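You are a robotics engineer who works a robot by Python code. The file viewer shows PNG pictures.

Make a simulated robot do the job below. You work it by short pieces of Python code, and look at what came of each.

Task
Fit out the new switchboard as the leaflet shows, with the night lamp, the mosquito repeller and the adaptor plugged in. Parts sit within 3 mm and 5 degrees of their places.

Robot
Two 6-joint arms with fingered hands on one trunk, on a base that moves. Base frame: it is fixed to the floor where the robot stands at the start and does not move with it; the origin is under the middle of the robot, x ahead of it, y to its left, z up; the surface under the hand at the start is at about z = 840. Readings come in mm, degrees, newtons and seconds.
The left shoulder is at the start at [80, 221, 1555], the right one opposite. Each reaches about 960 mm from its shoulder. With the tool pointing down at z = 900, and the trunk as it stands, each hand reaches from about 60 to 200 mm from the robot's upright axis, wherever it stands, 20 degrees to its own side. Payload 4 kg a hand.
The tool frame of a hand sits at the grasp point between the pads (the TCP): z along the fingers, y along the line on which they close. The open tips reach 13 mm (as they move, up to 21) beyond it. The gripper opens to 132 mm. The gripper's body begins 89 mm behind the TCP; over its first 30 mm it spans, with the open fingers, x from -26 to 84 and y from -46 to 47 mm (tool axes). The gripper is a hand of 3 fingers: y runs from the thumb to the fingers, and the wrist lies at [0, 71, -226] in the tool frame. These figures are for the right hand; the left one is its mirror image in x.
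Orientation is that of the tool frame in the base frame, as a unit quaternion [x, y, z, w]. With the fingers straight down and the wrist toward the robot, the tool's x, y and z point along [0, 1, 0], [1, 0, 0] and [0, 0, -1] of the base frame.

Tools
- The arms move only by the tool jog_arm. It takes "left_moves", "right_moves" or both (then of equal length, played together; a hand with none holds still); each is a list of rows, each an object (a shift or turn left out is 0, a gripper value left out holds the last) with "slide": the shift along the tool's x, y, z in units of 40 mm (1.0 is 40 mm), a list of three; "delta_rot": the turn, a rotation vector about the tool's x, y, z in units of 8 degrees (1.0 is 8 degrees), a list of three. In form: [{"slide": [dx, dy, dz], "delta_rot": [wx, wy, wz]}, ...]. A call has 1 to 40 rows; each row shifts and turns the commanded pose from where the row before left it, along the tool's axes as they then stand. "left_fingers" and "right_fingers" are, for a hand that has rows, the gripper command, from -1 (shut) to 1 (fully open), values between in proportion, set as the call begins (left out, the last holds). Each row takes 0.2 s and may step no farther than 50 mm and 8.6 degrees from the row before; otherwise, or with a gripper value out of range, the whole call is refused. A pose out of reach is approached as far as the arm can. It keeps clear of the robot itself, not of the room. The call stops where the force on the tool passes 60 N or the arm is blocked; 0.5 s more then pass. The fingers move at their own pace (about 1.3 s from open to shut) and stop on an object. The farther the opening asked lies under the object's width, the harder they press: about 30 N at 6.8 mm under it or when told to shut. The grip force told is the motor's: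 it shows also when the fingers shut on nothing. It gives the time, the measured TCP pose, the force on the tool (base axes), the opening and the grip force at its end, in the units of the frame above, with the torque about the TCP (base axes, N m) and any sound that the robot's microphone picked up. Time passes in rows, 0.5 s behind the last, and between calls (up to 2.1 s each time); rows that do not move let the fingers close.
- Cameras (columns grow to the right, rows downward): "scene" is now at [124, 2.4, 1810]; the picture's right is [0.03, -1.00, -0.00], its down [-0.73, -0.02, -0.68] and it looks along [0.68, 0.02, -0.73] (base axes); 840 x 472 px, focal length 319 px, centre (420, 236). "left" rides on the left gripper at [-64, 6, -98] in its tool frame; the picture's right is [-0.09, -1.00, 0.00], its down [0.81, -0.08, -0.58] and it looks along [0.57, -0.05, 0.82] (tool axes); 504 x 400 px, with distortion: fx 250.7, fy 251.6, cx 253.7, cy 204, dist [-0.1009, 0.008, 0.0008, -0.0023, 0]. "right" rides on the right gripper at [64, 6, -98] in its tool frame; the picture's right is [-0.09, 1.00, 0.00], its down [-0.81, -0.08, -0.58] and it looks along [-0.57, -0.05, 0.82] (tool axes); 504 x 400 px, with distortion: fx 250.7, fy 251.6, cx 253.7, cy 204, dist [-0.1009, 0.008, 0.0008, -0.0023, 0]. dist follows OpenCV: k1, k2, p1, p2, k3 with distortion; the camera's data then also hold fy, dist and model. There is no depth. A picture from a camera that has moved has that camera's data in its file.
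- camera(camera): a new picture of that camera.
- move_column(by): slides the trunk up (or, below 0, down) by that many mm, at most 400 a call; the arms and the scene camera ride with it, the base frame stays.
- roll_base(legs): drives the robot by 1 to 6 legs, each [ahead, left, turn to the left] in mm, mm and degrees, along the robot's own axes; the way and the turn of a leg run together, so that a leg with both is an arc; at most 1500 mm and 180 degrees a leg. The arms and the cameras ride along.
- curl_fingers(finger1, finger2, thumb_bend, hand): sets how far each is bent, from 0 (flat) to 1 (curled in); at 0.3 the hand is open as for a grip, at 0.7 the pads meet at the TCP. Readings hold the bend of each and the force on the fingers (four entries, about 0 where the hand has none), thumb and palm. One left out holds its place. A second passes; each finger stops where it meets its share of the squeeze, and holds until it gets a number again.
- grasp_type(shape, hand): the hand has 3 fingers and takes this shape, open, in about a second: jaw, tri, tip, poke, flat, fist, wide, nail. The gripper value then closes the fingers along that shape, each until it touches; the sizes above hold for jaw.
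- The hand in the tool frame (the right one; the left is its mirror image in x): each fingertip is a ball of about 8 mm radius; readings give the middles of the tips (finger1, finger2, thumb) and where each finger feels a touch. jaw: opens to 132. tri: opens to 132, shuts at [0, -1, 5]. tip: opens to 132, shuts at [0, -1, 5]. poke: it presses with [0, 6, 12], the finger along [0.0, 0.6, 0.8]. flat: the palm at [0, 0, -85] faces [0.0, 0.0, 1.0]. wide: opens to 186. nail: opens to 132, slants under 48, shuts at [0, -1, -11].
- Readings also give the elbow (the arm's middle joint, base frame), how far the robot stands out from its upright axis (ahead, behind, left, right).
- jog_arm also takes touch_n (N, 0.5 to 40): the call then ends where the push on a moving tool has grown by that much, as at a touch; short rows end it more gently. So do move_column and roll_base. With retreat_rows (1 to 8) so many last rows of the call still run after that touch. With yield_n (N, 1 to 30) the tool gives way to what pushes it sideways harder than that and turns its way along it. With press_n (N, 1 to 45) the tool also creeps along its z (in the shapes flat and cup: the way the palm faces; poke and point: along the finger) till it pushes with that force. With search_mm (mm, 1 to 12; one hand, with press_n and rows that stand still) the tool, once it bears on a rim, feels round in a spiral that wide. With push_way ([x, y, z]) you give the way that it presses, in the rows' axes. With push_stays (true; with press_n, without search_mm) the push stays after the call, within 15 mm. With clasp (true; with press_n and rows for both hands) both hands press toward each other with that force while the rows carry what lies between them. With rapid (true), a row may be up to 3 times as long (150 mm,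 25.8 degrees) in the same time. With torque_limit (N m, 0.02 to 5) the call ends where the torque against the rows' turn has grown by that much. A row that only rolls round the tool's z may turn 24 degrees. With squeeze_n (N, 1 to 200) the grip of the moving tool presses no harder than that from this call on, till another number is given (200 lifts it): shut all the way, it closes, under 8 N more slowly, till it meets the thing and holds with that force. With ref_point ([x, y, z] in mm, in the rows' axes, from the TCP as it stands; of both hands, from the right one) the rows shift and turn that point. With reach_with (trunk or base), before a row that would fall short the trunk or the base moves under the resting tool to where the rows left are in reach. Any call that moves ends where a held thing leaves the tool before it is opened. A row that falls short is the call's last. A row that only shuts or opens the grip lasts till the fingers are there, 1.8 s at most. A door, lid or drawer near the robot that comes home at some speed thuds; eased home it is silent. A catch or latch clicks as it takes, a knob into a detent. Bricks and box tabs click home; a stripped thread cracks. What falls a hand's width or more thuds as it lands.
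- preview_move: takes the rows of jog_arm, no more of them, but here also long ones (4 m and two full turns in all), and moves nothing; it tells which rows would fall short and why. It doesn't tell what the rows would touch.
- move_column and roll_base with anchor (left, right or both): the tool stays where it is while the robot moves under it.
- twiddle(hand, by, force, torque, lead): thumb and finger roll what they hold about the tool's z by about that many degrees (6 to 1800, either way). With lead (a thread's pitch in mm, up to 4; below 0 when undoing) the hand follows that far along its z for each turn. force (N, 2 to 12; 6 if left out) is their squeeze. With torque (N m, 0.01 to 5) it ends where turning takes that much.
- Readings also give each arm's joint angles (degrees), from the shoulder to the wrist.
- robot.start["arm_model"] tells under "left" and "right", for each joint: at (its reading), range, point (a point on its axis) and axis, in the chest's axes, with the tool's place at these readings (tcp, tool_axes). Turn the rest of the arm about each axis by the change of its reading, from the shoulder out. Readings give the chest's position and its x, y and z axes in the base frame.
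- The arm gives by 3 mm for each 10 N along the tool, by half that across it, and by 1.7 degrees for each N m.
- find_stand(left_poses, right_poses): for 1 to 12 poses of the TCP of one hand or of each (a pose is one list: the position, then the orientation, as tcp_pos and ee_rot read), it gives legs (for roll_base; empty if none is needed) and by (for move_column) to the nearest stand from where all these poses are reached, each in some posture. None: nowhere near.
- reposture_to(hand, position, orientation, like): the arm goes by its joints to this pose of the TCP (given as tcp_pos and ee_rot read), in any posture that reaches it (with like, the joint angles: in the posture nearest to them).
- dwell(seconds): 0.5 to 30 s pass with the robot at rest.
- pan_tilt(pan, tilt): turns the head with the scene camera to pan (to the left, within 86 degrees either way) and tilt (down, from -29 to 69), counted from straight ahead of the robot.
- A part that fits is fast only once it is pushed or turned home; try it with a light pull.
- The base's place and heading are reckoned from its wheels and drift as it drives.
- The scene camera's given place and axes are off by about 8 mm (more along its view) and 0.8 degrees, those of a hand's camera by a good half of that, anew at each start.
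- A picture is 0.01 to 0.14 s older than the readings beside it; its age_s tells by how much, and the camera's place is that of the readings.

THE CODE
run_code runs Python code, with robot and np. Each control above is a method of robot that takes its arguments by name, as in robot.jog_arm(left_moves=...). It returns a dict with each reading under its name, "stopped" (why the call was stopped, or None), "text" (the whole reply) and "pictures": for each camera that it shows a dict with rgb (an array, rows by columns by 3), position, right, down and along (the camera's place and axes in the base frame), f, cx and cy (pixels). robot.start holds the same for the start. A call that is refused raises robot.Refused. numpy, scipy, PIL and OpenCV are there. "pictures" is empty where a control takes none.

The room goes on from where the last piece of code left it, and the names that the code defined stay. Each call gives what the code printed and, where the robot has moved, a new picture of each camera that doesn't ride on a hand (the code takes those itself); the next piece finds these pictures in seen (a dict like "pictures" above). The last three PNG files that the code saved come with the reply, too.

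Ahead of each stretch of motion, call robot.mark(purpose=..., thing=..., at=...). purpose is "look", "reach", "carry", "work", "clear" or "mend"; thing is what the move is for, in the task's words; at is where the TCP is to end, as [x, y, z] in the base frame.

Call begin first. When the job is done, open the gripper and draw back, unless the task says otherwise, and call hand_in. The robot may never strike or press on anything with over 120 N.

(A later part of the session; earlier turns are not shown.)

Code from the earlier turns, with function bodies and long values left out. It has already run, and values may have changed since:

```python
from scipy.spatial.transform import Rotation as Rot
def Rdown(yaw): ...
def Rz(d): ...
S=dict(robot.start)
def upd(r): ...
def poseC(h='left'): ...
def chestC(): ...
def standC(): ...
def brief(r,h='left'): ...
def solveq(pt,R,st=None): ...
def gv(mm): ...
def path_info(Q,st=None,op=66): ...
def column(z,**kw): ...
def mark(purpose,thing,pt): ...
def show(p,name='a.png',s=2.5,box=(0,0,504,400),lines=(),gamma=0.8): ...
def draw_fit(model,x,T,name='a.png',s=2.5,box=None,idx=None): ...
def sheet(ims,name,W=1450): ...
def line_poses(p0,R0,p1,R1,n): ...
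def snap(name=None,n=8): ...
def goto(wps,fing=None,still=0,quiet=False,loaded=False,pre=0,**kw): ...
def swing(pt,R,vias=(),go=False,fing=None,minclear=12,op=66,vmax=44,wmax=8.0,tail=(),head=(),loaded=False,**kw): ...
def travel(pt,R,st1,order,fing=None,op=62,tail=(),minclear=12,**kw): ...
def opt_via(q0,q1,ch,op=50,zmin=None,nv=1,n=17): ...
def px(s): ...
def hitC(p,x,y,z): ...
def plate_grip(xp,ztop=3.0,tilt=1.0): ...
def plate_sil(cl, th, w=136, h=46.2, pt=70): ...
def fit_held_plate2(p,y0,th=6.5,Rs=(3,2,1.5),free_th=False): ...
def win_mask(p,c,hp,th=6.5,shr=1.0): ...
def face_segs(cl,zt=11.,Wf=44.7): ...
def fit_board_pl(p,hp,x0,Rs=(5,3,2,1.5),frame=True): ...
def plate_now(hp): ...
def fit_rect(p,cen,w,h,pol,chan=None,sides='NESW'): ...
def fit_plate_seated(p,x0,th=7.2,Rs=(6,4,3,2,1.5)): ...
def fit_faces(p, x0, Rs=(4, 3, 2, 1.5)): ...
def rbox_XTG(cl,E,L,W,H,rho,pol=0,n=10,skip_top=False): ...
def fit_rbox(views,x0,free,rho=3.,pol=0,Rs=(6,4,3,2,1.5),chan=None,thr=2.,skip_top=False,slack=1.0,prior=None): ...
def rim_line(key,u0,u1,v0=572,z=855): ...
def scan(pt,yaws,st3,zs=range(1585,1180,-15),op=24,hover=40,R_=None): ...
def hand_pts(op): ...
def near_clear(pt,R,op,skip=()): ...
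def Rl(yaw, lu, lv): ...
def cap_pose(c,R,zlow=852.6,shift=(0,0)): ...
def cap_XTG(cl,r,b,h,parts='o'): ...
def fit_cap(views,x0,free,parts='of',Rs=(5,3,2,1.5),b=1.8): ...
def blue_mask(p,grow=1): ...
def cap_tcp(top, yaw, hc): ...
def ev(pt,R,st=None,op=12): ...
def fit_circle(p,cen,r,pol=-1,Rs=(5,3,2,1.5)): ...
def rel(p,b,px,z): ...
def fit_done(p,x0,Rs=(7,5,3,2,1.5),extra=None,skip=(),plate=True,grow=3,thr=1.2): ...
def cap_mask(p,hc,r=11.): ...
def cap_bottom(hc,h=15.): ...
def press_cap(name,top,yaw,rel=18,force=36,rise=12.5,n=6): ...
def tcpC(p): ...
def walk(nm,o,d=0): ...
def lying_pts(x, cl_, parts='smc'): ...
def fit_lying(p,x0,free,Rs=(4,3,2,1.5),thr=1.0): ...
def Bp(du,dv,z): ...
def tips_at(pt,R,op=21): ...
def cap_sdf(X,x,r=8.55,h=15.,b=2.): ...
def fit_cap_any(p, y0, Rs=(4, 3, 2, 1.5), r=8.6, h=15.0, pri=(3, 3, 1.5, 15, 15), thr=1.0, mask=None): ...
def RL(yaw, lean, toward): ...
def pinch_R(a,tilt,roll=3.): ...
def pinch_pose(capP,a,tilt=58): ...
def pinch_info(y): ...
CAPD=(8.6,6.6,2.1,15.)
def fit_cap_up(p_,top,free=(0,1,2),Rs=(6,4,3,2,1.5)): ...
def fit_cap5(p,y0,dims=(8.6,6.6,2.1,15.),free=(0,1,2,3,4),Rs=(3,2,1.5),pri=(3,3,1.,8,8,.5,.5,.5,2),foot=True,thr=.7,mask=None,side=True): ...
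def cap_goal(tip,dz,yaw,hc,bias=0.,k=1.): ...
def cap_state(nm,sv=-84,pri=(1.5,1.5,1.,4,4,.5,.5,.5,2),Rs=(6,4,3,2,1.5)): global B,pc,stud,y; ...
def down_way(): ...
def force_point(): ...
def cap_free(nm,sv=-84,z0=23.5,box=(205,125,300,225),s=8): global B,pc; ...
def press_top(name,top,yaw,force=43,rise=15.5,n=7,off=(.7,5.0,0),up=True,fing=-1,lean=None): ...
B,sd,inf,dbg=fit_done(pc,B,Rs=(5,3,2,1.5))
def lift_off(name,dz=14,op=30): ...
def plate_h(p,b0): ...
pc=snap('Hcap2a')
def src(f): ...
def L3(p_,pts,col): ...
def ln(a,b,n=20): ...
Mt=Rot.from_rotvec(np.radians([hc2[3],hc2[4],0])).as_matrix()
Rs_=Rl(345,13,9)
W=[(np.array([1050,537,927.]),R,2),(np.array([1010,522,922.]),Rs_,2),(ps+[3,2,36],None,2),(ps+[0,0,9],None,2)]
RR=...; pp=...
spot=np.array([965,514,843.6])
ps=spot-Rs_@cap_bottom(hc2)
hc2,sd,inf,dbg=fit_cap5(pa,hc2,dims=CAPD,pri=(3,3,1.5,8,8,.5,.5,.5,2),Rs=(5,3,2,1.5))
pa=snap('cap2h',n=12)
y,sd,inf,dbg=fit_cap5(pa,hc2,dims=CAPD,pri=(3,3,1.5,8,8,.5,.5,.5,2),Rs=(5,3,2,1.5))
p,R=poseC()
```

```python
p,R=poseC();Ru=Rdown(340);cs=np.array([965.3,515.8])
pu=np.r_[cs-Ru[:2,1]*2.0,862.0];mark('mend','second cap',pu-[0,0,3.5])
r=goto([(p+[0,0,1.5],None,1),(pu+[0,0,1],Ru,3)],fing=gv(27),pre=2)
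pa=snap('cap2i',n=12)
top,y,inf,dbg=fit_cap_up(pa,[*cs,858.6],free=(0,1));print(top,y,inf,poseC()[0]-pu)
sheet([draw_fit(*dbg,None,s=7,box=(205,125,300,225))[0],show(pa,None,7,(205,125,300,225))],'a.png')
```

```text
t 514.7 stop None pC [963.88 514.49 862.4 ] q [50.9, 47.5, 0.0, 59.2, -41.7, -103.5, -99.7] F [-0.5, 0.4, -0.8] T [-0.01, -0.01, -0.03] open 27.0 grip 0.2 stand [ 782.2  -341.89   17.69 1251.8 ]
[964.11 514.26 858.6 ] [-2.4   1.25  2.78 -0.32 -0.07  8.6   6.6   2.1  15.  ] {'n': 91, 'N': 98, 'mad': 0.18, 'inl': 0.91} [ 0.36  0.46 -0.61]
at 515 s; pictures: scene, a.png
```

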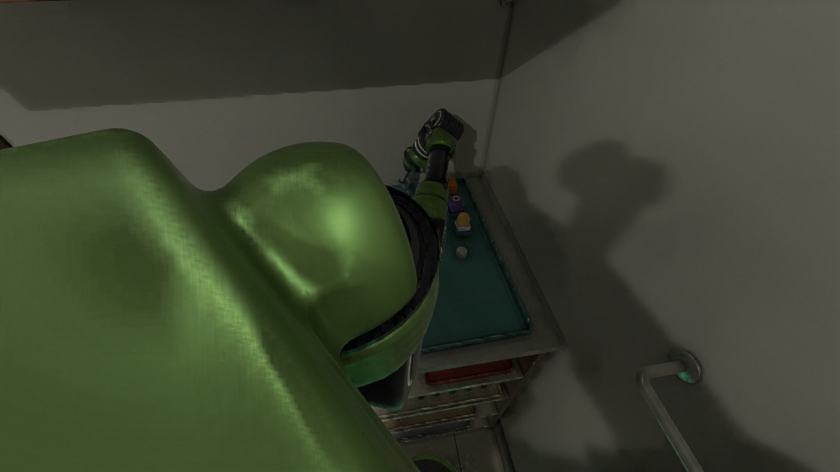

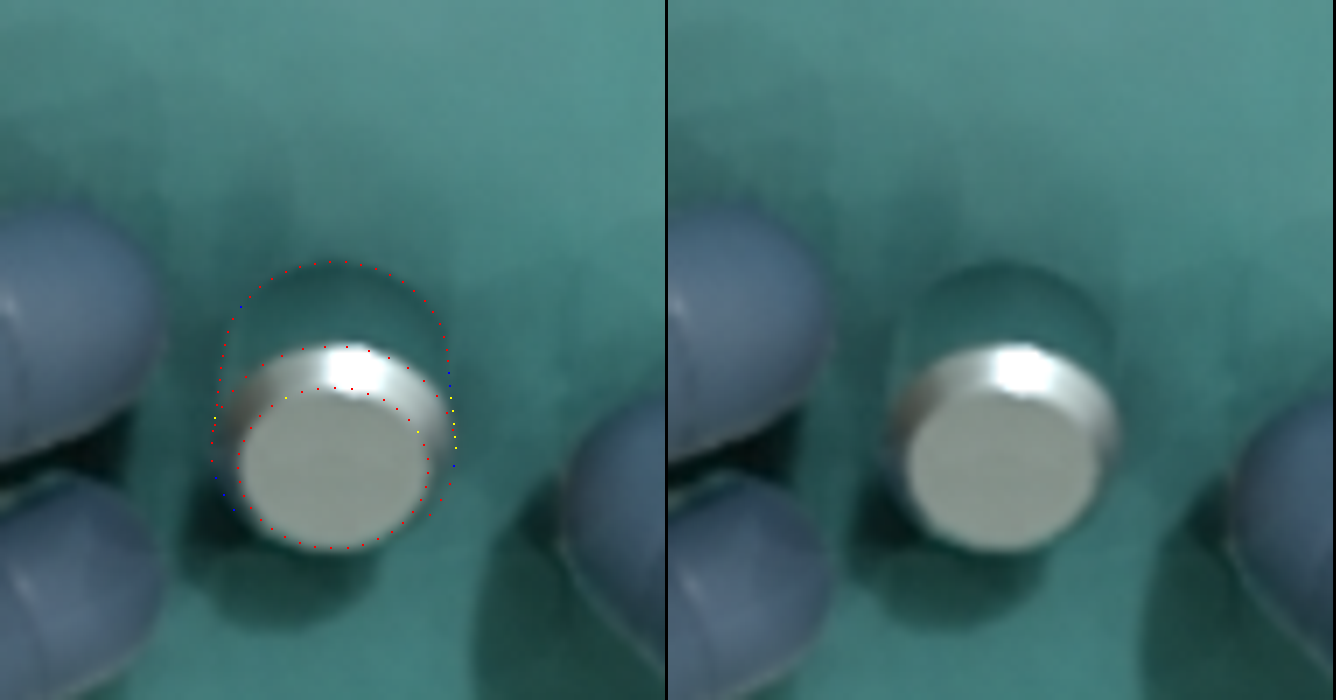

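```python
p,R=poseC();tg=np.r_[(top-Ru@[.7,2.4,0])[:2],859.3];mark('reach','second cap',tg)
r=goto([(tg,Ru,1)],fing=gv(18),quiet=True)
r=upd(robot.jog_arm(left_moves=[dict(slide=[0,0,0])]*4,press_n=1.5,left_fingers=gv(14.5),squeeze_n=6));brief(r)
print(S['left_fingertips'],S['left_finger forces'],S['left_touch'])
r=upd(robot.jog_arm(left_moves=[dict(slide=[0,0,0])]*4,left_fingers=-1,squeeze_n=13));brief(r)
print(S['left_fingertips'],S['left_finger forces'],S['left_touch'])
pa=snap('cap2j',n=12)
y,sd,inf,dbg=fit_cap5(pa,[.7,2.6,.5,0,0],dims=CAPD,pri=(3,3,1.5,8,8,.5,.5,.5,2),Rs=(5,3,2,1.5));print(y,sd,inf);p,R=poseC();print(p+R@cap_bottom(y),S['left_wrist_force'])
sheet([draw_fit(*dbg,None,s=7,box=(205,125,300,225))[0],show(pa,None,7,(205,125,300,225))],'a.png')
```

```text
t 516.5 stop None pC [961.74 512.38 858.  ] q [51.2, 46.8, 0.0, 60.0, -41.2, -103.5, -99.9] F [0.5, 1.1, 2.8] T [0.01, 0.06, 0.03] open 15.1 grip 0.0 stand [ 782.27 -341.96   17.69 1251.9 ]
[[-11.7, 15.7, 4.6], [11.2, 14.9, 4.7], [-0.1, -16.4, 3.8]] [0.1, 0.2, 0.1, 0.0, 2.6, 0.1] [None, None, [-0.7, -17.1, 14.7]]
t 518.1 stop None pC [962.67 512.42 858.5 ] q [51.2, 46.8, 0.0, 59.9, -41.1, -103.5, -99.8] F [0.5, -0.1, 1.9] T [-0.01, -0.02, -0.02] open 9.0 grip 12.9 stand [ 782.34 -341.89   17.69 1251.8 ]
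[[-12.6, 11.1, 5.0], [11.6, 10.2, 4.6], [0.7, -10.6, 3.7]] [8.0, 6.5, 0.1, 0.1, 11.5, 0.0] [[-7.6, 7.8, 5.5], [7.0, 7.8, 4.0], [-0.2, -4.9, 1.4]]
[ 0.79  3.38 -0.61  6.06  2.48  8.6   6.6   2.1  15.  ] [0.27 0.05 0.42 0.84 0.57] {'n': 55, 'N': 98, 'mad': 0.18, 'inl': 0.89}
[963.36 514.9  843.26] [0.5, -0.1, 1.9]
at 518 s; pictures: scene, a.png
```

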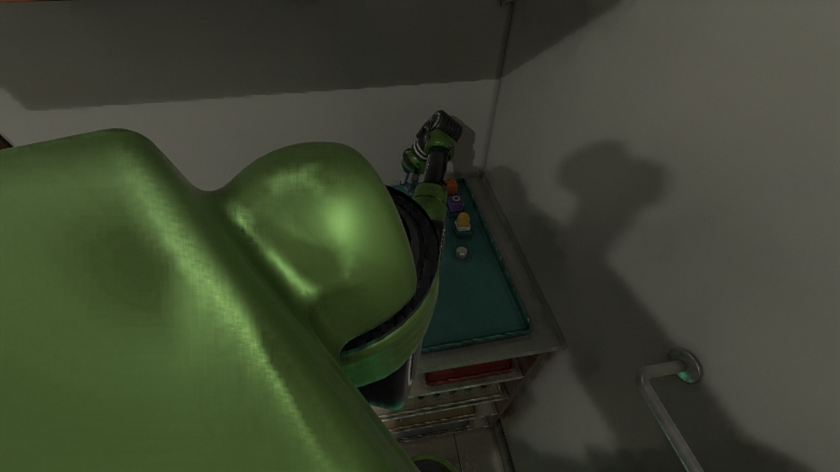

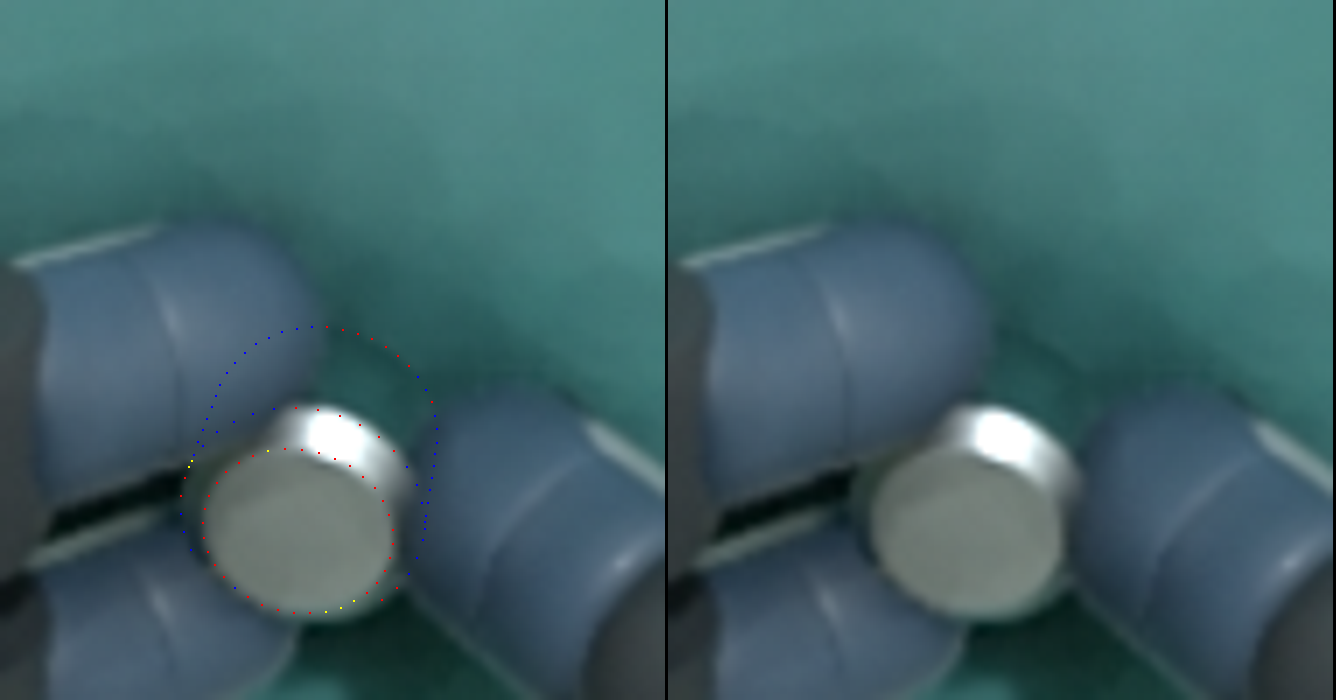

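```python
hc=y.copy();st=standC();stud=Bp(0,84,19)
for yw in (320,330,340,350,360):
    pt,Rg=cap_goal(stud,0,yw,hc)
    print(yw,[(z,ev(pt,Rg,(*st[:3],z))[1:] if ev(pt,Rg,(*st[:3],z)) else None) for z in (1380,1410,1440,1470)])
for z in (1251,1300,1350,1400,1440):
    print(z,[(ev([u,505,930],Rdown(340),(*st[:3],z)) or [0,None,{'leaf':None,'shelf':None}])[1:] for u in (962,800)])
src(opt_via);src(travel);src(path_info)
```

```text
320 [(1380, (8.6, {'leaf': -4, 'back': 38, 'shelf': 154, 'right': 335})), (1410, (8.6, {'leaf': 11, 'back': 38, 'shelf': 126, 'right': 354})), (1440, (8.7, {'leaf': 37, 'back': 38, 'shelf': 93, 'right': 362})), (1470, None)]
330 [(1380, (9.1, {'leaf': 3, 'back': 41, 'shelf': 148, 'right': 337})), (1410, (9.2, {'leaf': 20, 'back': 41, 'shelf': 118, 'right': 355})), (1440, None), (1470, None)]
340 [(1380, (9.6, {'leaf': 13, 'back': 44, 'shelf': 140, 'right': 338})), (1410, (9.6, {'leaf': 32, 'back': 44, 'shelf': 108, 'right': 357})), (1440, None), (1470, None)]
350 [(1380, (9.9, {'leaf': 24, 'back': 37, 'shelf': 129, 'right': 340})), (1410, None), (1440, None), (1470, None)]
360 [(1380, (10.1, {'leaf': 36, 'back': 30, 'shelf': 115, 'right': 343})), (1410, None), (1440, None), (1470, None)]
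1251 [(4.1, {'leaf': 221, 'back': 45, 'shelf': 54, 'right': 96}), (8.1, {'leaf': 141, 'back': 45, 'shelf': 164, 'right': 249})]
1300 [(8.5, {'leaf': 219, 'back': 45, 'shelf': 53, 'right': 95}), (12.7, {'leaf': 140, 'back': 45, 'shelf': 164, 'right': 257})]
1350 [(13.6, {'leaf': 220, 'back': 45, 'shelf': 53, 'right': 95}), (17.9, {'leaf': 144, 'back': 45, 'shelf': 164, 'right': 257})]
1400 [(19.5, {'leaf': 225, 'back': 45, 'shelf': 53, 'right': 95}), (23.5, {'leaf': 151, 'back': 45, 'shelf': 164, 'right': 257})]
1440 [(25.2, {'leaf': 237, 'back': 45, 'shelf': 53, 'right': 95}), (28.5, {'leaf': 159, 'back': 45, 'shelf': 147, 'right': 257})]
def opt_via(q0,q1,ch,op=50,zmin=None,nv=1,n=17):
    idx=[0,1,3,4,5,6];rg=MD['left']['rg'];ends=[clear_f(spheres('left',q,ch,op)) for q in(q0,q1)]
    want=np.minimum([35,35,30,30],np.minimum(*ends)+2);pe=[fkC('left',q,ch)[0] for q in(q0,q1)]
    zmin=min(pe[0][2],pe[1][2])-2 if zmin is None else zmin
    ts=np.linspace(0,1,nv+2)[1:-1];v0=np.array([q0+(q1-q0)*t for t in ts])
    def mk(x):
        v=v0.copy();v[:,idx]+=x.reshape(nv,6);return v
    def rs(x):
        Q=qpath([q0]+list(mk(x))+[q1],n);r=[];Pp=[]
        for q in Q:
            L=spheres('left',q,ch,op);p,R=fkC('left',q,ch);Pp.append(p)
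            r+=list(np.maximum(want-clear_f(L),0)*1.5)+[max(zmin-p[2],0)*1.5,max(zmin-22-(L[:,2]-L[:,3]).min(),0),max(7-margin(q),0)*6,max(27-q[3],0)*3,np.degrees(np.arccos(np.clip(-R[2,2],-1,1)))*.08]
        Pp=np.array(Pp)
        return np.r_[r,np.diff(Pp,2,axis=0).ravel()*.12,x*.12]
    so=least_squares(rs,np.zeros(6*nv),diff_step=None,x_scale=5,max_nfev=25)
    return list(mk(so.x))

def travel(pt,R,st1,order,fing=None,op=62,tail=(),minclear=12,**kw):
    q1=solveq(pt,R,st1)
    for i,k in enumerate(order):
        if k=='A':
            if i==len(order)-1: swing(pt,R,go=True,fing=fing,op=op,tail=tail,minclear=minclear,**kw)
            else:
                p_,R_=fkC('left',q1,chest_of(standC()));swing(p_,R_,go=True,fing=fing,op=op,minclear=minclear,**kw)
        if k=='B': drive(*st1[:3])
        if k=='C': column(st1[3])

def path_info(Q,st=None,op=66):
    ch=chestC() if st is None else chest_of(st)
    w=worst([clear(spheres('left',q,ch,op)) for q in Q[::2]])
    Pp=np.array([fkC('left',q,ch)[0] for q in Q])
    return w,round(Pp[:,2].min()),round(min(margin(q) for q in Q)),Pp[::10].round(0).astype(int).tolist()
at 518 s; pictures: none, as the robot has not moved
```

```python
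p,R=poseC();print(ev(p+[0,0,30],R,(*st[:3],1400)),ev(p+[0,0,30],R))
mark('carry','second cap',Bp(0,84,25))
goto([(p+[0,0,5],None,1),(p+[0,0,32],None,2)],loaded=True)
column(1400,anchor='left')
pa=snap('cap2k',n=12)
y,sd,inf,dbg=fit_cap5(pa,hc,dims=CAPD,pri=(1.5,1.5,1.,4,4,.5,.5,.5,2),Rs=(3,2,1.5));print(y,sd,inf,S['left_finger forces'])
sheet([draw_fit(*dbg,None,s=7,box=(205,125,300,225))[0],show(pa,None,7,(205,125,300,225))],'a.png')
hc=y.copy()
for yw in (335,342,350):
    pt,Rg=cap_goal(stud,0,yw,hc);print(yw,ev(pt-[0,0,10],Rg),ev(pt+[0,0,25],Rg))
```

```text
([50.7, 48.1, 0.0, 37.5, -39.9, -87.4, -85.7], 27.6, {'leaf': 229, 'back': 37, 'shelf': 95, 'right': 97}) ([50.7, 48.9, 0.0, 60.7, -41.7, -105.7, -101.6], 9.3, {'leaf': 218, 'back': 36, 'shelf': 95, 'right': 97})
cmd offset [ 1.68 -0.87 -0.45]
t 519.2 stop None pC [960.62 514.48 888.8 ] q [51.4, 48.4, 0.0, 62.5, -41.8, -106.4, -102.8] F [0.0, 0.2, 0.1] T [-0.04, 0.03, 0.0] open 9.0 grip 13.0 stand [ 782.27 -341.96   17.69 1251.8 ]
t 522.0 stop None pC [959.77 514.51 889.2 ] q [51.3, 46.9, 0.0, 40.3, -39.8, -88.4, -87.2] F [-0.1, 0.1, -0.7] T [-0.03, 0.0, -0.01] open 8.5 grip 13.3 stand [ 782.27 -341.96   17.69 1399.9 ]
[ 0.73  3.23 -0.75  6.65  3.96  8.6   6.6   2.1  15.  ] [0.27 0.05 0.44 0.83 0.55] {'n': 54, 'N': 98, 'mad': 0.16, 'inl': 0.87} [7.4, 6.3, 0.1, 0.0, 10.9, 0.0]
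335 ([97.3, 54.3, 0.0, 29.2, -26.7, -61.5, -133.1], 9.7, {'leaf': 30, 'back': 39, 'shelf': 111, 'right': 352}) ([97.4, 52.2, 0.0, 39.2, -25.1, -68.6, -136.9], 9.6, {'leaf': 31, 'back': 39, 'shelf': 120, 'right': 350})
342 None ([97.2, 53.9, 0.0, 35.9, -27.8, -70.4, -129.3], 9.8, {'leaf': 39, 'back': 37, 'shelf': 113, 'right': 352})
350 None ([97.0, 56.2, 0.0, 31.3, -30.4, -72.4, -120.6], 10.0, {'leaf': 50, 'back': 31, 'shelf': 102, 'right': 354})
at 522 s; pictures: scene, a.png
```

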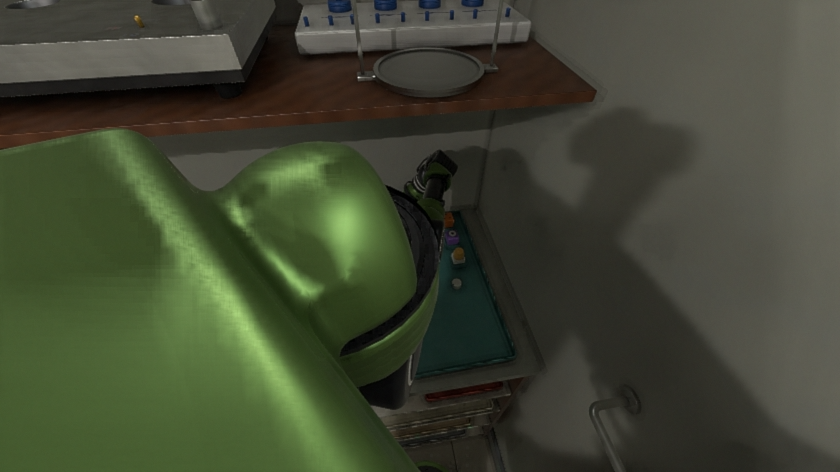

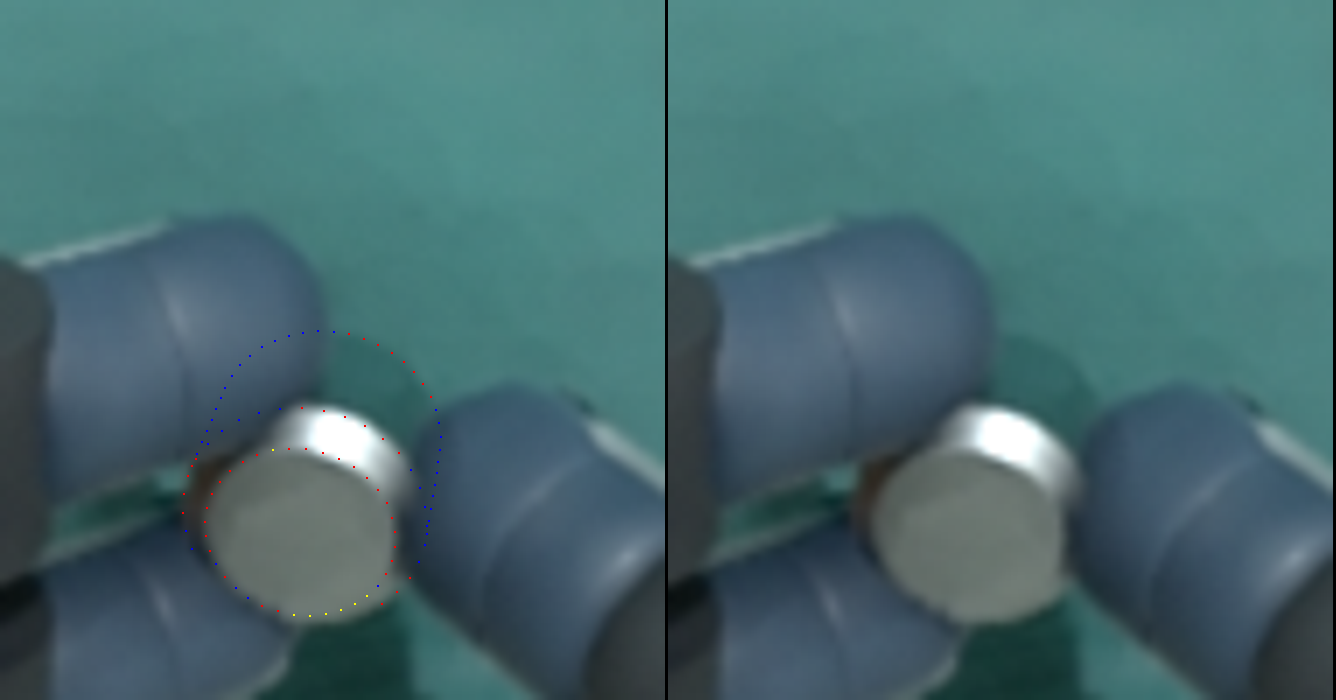

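```python
YW=333
pt,Rg=cap_goal(stud,0,YW,hc,k=.85);print(pt,ev(pt-[0,0,10],Rg),ev(pt+[0,0,25],Rg))
p,R=poseC();hd=[(p+[-15,-3,30],R)]
tl=[(pt+[0,0,14],Rg)];hv=pt+[12,0,36]
vias=opt_via(solveq(*hd[-1]),solveq(hv,Rg),chestC(),op=12,zmin=917)
swing(hv,Rg,vias=vias,head=hd,tail=tl,op=12)
```

```text
[462.28 496.08 916.61] ([97.4, 51.6, 0.0, 34.4, -25.8, -61.8, -135.8], 9.6, {'leaf': 17, 'back': 41, 'shelf': 123, 'right': 350}) ([97.4, 50.3, 0.0, 42.8, -24.4, -68.2, -139.2], 9.6, {'leaf': 22, 'back': 40, 'shelf': 128, 'right': 348})
({'leaf': (23, 2), 'shelf': (68, 3), 'counter': (61, 6), 'back': (30, 4), 'right': (111, 3)}, 919, 11)
14 [[948, 514, 919], [871, 515, 926], [793, 513, 933], [714, 505, 934], [636, 503, 938], [554, 503, 944]] every row is in reach
at 522 s; pictures: scene
```

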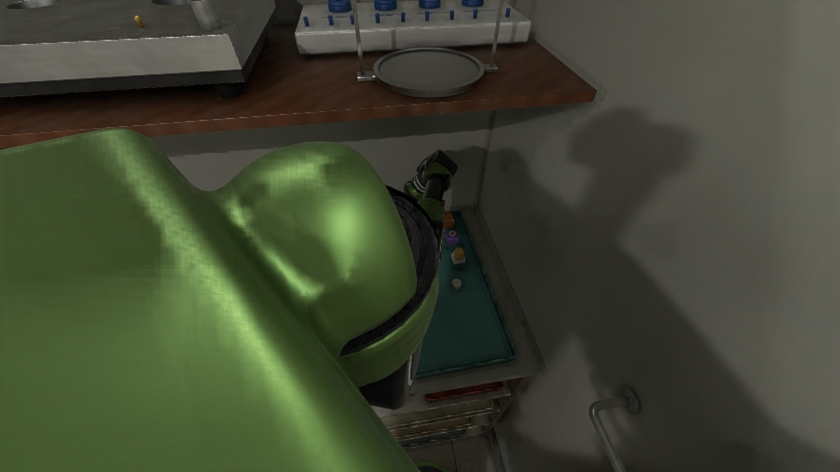

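```python
YW=338
pt,Rg=cap_goal(stud,0,YW,hc,k=.85);print(pt,ev(pt-[0,0,10],Rg),ev(pt+[0,0,25],Rg))
assert ev(pt-[0,0,10],Rg)[2]['leaf']>=22
tl=[(pt+[0,0,14],Rg)];hv=pt+[12,0,36]
vias=opt_via(solveq(*hd[-1]),solveq(hv,Rg),chestC(),op=12,zmin=917)
mark('carry','second cap',pt-[0,0,9])
swing(hv,Rg,vias=vias,head=hd,tail=tl,op=12,go=True,vmax=40)
cap_state('cap2l',sv=84,Rs=(10,6,4,3,2,1.5))
show(pc,'b.png',2.6)
```

```text
[462.25 495.82 916.61] ([97.2, 53.0, 0.0, 31.6, -28.1, -62.9, -129.9], 9.8, {'leaf': 24, 'back': 42, 'shelf': 116, 'right': 351}) ([97.2, 51.3, 0.0, 40.9, -26.6, -69.6, -133.7], 9.8, {'leaf': 27, 'back': 42, 'shelf': 124, 'right': 349})
({'leaf': (27, 2), 'shelf': (68, 3), 'counter': (60, 6), 'back': (30, 3), 'right': (111, 3)}, 918, 11)
t 526.1 stop None pC [463.35 495.64 931.4 ] q [97.8, 50.7, 0.0, 41.1, -26.8, -69.0, -134.0] F [0.5, 0.7, 0.2] T [0.0, -0.01, -0.01] open 8.6 grip 13.3 stand [ 782.27 -341.96   17.69 1400.  ]
cap [ 1.23  3.06 -0.66  5.88  2.97] {'n': 53, 'N': 98, 'mad': 0.17, 'inl': 0.87}
board [466.31 413.06 883.86   0.03] {'n': 151, 'N': 314, 'mad': 0.21, 'inl': 0.91}
bottom-tip [-1.12 -2.43 15.13] top [-0.99 81.67 49.13] lean [0.65 0.38] 
 tips [[0.0, 66.1, 45.9], [10.2, 88.8, 43.9], [-13.5, 85.8, 43.5]] [7.9, 7.3, 0.0, 0.1, 11.4, 0.0] [0.5, 0.7, 0.2]
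at 526 s; pictures: scene, a.png, b.png
```

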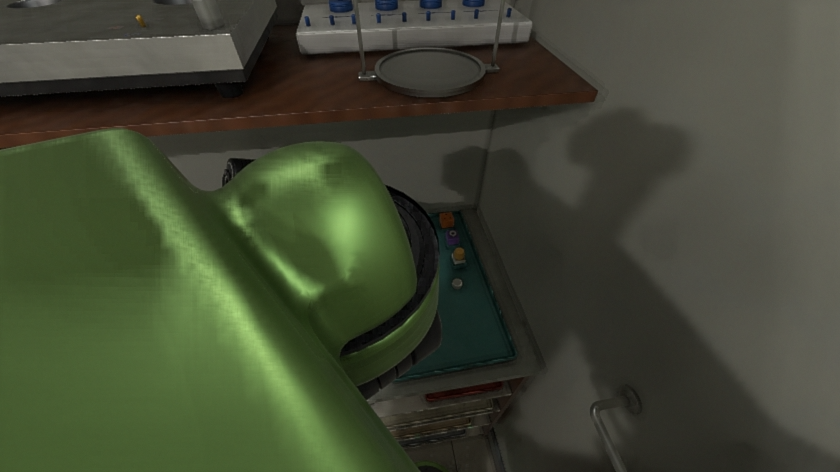

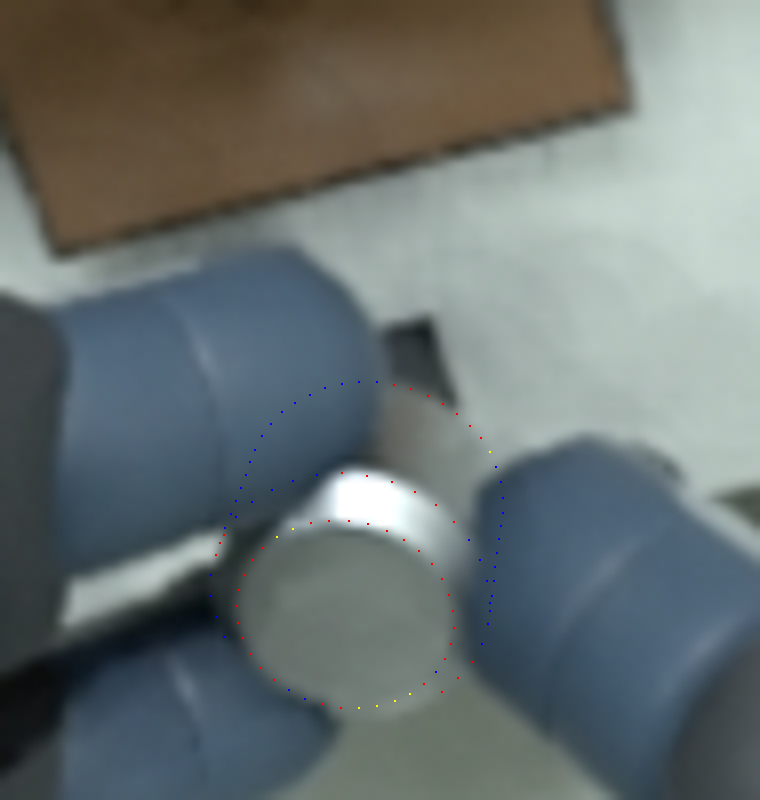

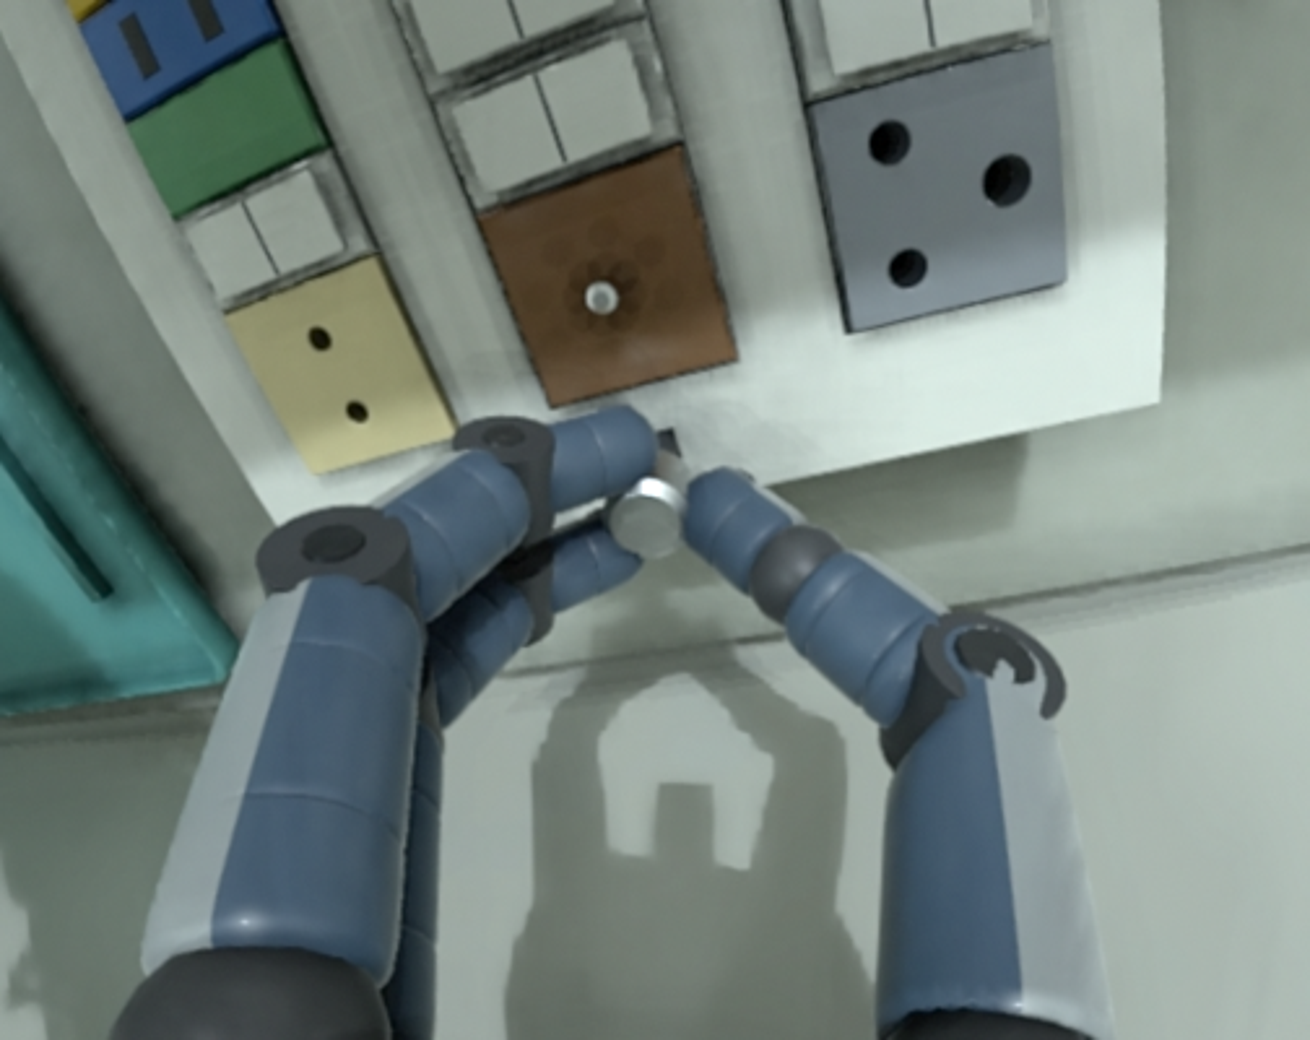

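```python
hc=(hc+y)/2;p,R=poseC();err=p+R@cap_bottom(hc)-stud;print(err,S['left_finger forces'])
tg=p-err+[0,0,3.5]
r=goto([(tg+[0,0,4],None,1),(tg,None,1)])
cap_state('cap2m',sv=84,Rs=(5,3,2,1.5));p,R=poseC();print('mean model',p+R@cap_bottom(hc)-stud)
```

```text
[-1.18 -2.53 15.2 ] [7.9, 7.3, 0.0, 0.1, 11.4, 0.0]
t 527.0 stop None pC [463.8 498.1 920.5] q [97.6, 51.9, 0.0, 37.0, -27.5, -66.5, -132.4] F [1.0, -0.4, -0.3] T [0.0, -0.03, 0.01] open 8.6 grip 13.6 stand [ 782.2  -341.89   17.69 1400.  ]
cap [ 1.41  3.06 -0.39  6.63  2.65] {'n': 54, 'N': 98, 'mad': 0.16, 'inl': 0.91}
board [465.7  414.47 882.76  -0.13] {'n': 138, 'N': 314, 'mad': 0.24, 'inl': 0.84}
bottom-tip [0.42 0.7  3.65] top [ 1.   84.8  37.64] lean [1.48 0.4 ] 
 tips [[1.9, 69.0, 34.7], [12.1, 91.8, 32.7], [-11.6, 88.9, 32.3]] [8.0, 7.3, 0.1, 0.0, 11.2, 0.1] [1.0, -0.4, -0.3]
mean model [0.48 0.46 3.99]
at 527 s; pictures: scene, a.png
```

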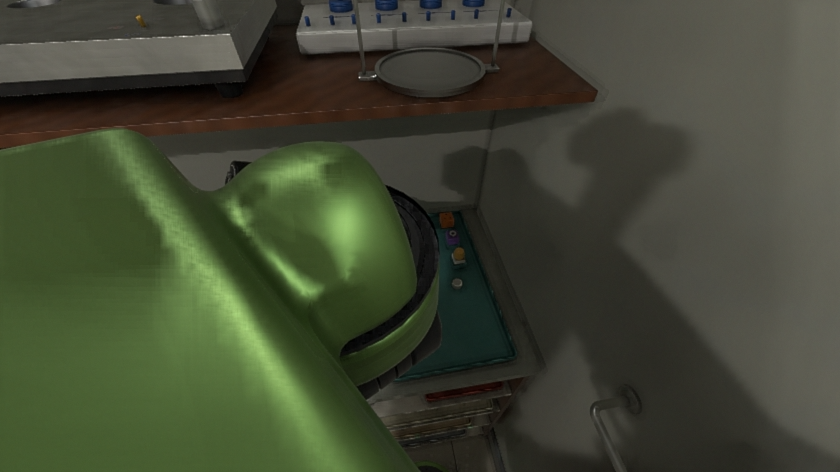

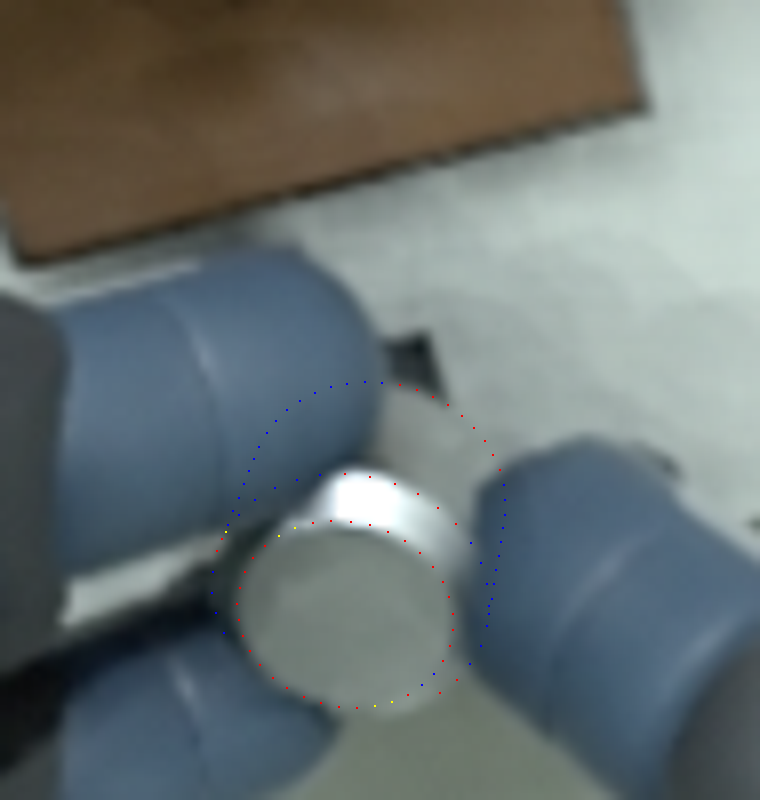

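```python
p,R=poseC();mark('carry','second cap',p-[0,0,13])
r=goto([(p+[-.2,-.1,-14],None,7)],touch_n=4)
cap_state('cap2n',sv=84,Rs=(5,3,2,1.5))
```

```text
t 528.7 stop None pC [464.16 498.16 909.2 ] q [97.6, 52.9, 0.0, 32.8, -28.2, -63.6, -130.7] F [0.0, -1.1, 3.1] T [-0.02, 0.05, 0.01] open 7.7 grip 13.2 stand [ 782.27 -341.96   17.69 1399.4 ]
cap [ 1.02  2.68 -0.93  4.19  0.92] {'n': 53, 'N': 98, 'mad': 0.15, 'inl': 0.87}
board [466.4  413.46 884.28  -0.03] {'n': 127, 'N': 314, 'mad': 0.34, 'inl': 0.76}
bottom-tip [ 0.14 -0.08 -8.28] top [ 0.17 84.7  25.7 ] lean [-0.07  2.95] 
 tips [[1.6, 69.1, 22.2], [11.8, 91.9, 20.2], [-11.9, 88.9, 19.9]] [8.5, 7.5, 0.1, 0.1, 12.8, 0.0] [0.0, -1.1, 3.1]
at 529 s; pictures: scene, a.png
```

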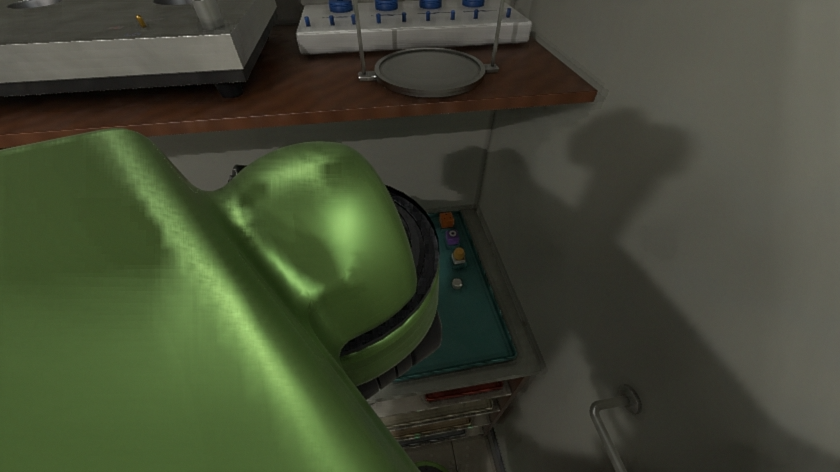

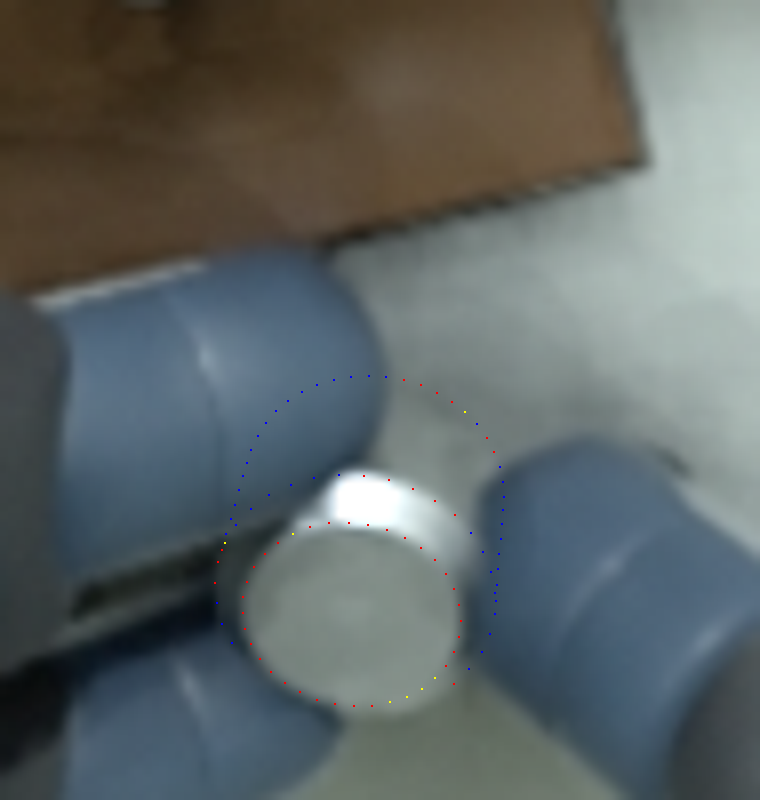

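```python
p,R=poseC();mark('work','second cap',Bp(0,84,35))
goto([(p+[0,0,1.0],None,1)],loaded=True)
p,R=poseC()
goto([(p+[0,0,.5],None,1),(p+[0,0,4],None,1)],fing=gv(27),pre=2)
im,top=cap_free('cap2o',sv=84,z0=23.8);sheet([im,show(pc,None,1.3)],'a.png')
```

```text
cmd offset [ 0.71 -0.27 -2.36]
t 529.5 stop None pC [463.6  498.46 908.7 ] q [97.6, 52.6, 0.0, 33.6, -28.0, -64.1, -131.0] F [-0.9, -0.4, 0.2] T [0.0, -0.01, -0.01] open 7.7 grip 13.0 stand [ 782.27 -341.96   17.69 1400.2 ]
t 531.7 stop None pC [462.63 498.93 912.7 ] q [97.6, 52.6, 0.0, 34.2, -27.9, -64.7, -131.3] F [-0.9, -0.1, -0.7] T [-0.02, 0.01, 0.03] open 28.3 grip 0.1 stand [ 782.27 -341.96   17.69 1400.2 ]
board [465.4  415.29 885.67  -0.08] {'n': 133, 'N': 314, 'mad': 0.3, 'inl': 0.78}
top [-0.09 -0.25 25.33] {'n': 95, 'N': 98, 'mad': 0.32, 'inl': 0.77} if centred on the stud [ 0.04 -0.02 24.89]
at 532 s; pictures: scene, a.png
```

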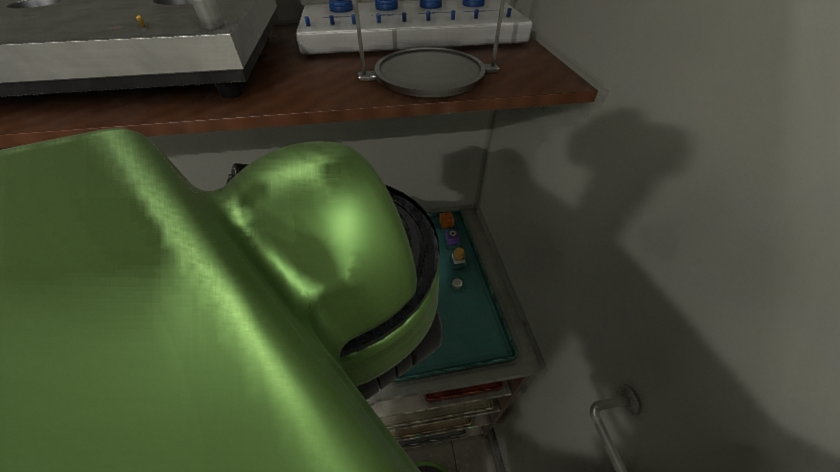

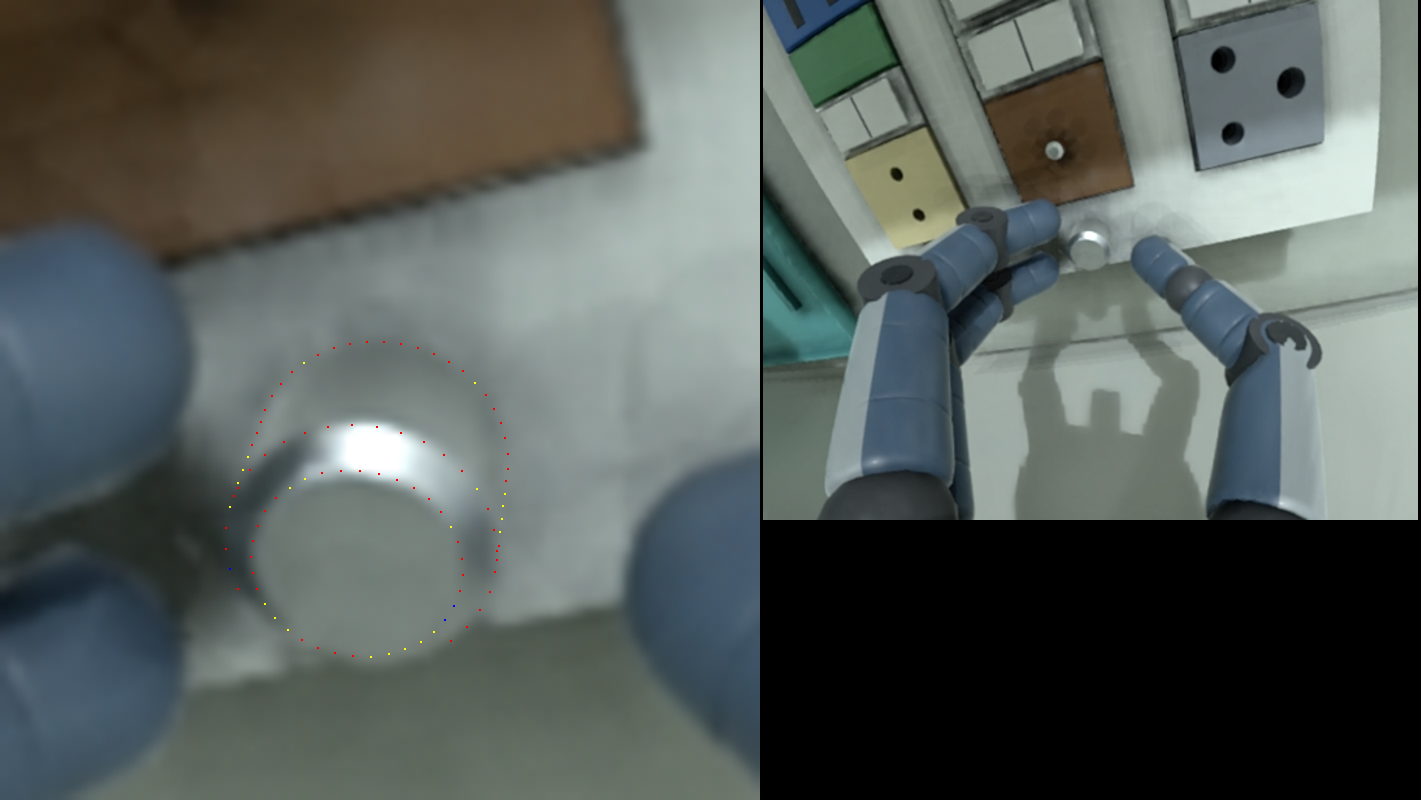

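```python
tp=B[:3]+Rz(B[3])@[0,84,24.6]
for yw in (330,334,338): print(yw,ev(tp+[0,0,15.5]-Rdown(yw)@[.7,5,0],Rdown(yw)),ev(tp+[0,0,1]-Rdown(yw)@[.7,5,0],Rdown(yw)))
```

```text
330 ([97.3, 44.3, 0.0, 50.4, -24.5, -62.6, -139.8], 9.7, {'leaf': -11, 'back': 48, 'shelf': 153, 'right': 342}) ([97.2, 44.5, 0.0, 47.7, -25.1, -60.2, -138.6], 9.8, {'leaf': -14, 'back': 48, 'shelf': 152, 'right': 342})
334 ([96.9, 45.0, 0.0, 49.2, -27.0, -63.9, -135.2], 10.1, {'leaf': -7, 'back': 49, 'shelf': 150, 'right': 343}) ([96.9, 45.2, 0.0, 46.4, -27.6, -61.6, -133.9], 10.1, {'leaf': -9, 'back': 49, 'shelf': 149, 'right': 343})
338 ([96.6, 45.7, 0.0, 47.8, -29.2, -65.4, -130.7], 10.4, {'leaf': -2, 'back': 50, 'shelf': 147, 'right': 343}) ([96.6, 46.0, 0.0, 44.9, -29.8, -63.1, -129.2], 10.4, {'leaf': -5, 'back': 50, 'shelf': 146, 'right': 344})
at 532 s; pictures: none, as the robot has not moved
```

```python
for yw in (345,352,360,365,370,375):
  for ln_ in (0,2):
    Rp=RL(yw,ln_,30) if ln_ else Rdown(yw)
    print(yw,ln_,ev(tp+[0,0,15.5]-Rp@[.7,5,0],Rp),(ev(tp+[0,0,0]-Rp@[.7,5,0],Rp) or [[None]*7])[0][3])
print(ev(*poseC()))
```

```text
345 0 ([96.1, 47.3, 0.0, 44.8, -32.6, -68.1, -122.9], 10.9, {'leaf': 6, 'back': 51, 'shelf': 140, 'right': 345}) 41.4
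345 2 ([95.4, 47.6, 0.0, 44.0, -34.9, -68.1, -122.2], 11.6, {'leaf': 10, 'back': 49, 'shelf': 138, 'right': 344}) 40.5
352 0 ([95.7, 49.2, 0.0, 41.2, -35.5, -70.8, -115.3], 11.3, {'leaf': 16, 'back': 45, 'shelf': 131, 'right': 346}) 37.4
352 2 ([95.0, 49.6, 0.0, 40.2, -37.7, -70.9, -114.5], 12.0, {'leaf': 19, 'back': 41, 'shelf': 129, 'right': 346}) 36.2
360 0 ([95.3, 52.0, 0.0, 36.0, -38.0, -73.8, -106.7], 11.7, {'leaf': 29, 'back': 36, 'shelf': 119, 'right': 349}) 31.2
360 2 ([94.7, 52.5, 0.0, 34.7, -40.2, -73.9, -105.8], 12.3, {'leaf': 33, 'back': 32, 'shelf': 116, 'right': 349}) 29.5
365 0 ([95.2, 54.1, 0.0, 31.8, -39.1, -75.4, -101.2], 11.8, {'leaf': 38, 'back': 30, 'shelf': 110, 'right': 351}) 25.6
365 2 ([94.5, 54.8, 0.0, 30.1, -41.4, -75.4, -100.1], 12.5, {'leaf': 43, 'back': 26, 'shelf': 106, 'right': 351}) None
370 0 ([95.0, 56.9, 0.0, 26.2, -40.1, -76.6, -95.3], 12.0, {'leaf': 51, 'back': 25, 'shelf': 97, 'right': 353}) None
370 2 None None
375 0 None None
375 2 None None
([96.9, 53.8, 0.0, 31.4, -28.2, -63.4, -130.1], 10.1, {'leaf': 30, 'back': 38, 'shelf': 113, 'right': 352})
at 532 s; pictures: none, as the robot has not moved
```

```python
p,R=poseC();Rp=Rdown(360);tg=tp+[0,0,15.5]-Rp@[.7,5,0]
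W=[(p+[0,0,8],R,1),(tg+[0,0,2.5],Rp,4)]
print([ev(a,b)[2]['leaf'] for a,b in line_poses(p+[0,0,8],R,tg+[0,0,2.5],Rp,6)])
mark('work','second cap',tg-[0,0,3])
goto(W)
pc=snap('cap2p',n=10);B,sd,inf,dbg=fit_done(pc,B,Rs=(5,3,2,1.5));tp=Bp(0,84,24.6);tg=tp+[0,0,15.5]-Rp@[.7,5,0];print(B,inf,'off',poseC()[0]-tg)
show(pc,'a.png',2)
```

```text
[29, 28, 27, 27, 28, 29]
t 533.1 stop None pC [460.   496.76 927.4 ] q [96.1, 50.9, 0.0, 39.1, -37.6, -75.2, -108.5] F [0.8, 0.2, 0.3] T [-0.01, 0.02, 0.03] open 28.3 grip 0.1 stand [ 782.2  -341.89   17.69 1400.2 ]
[464.76 414.03 884.53   0.02] {'n': 123, 'N': 314, 'mad': 0.26, 'inl': 0.91} off [-0.57  0.37  3.57]
at 533 s; pictures: scene, a.png
```

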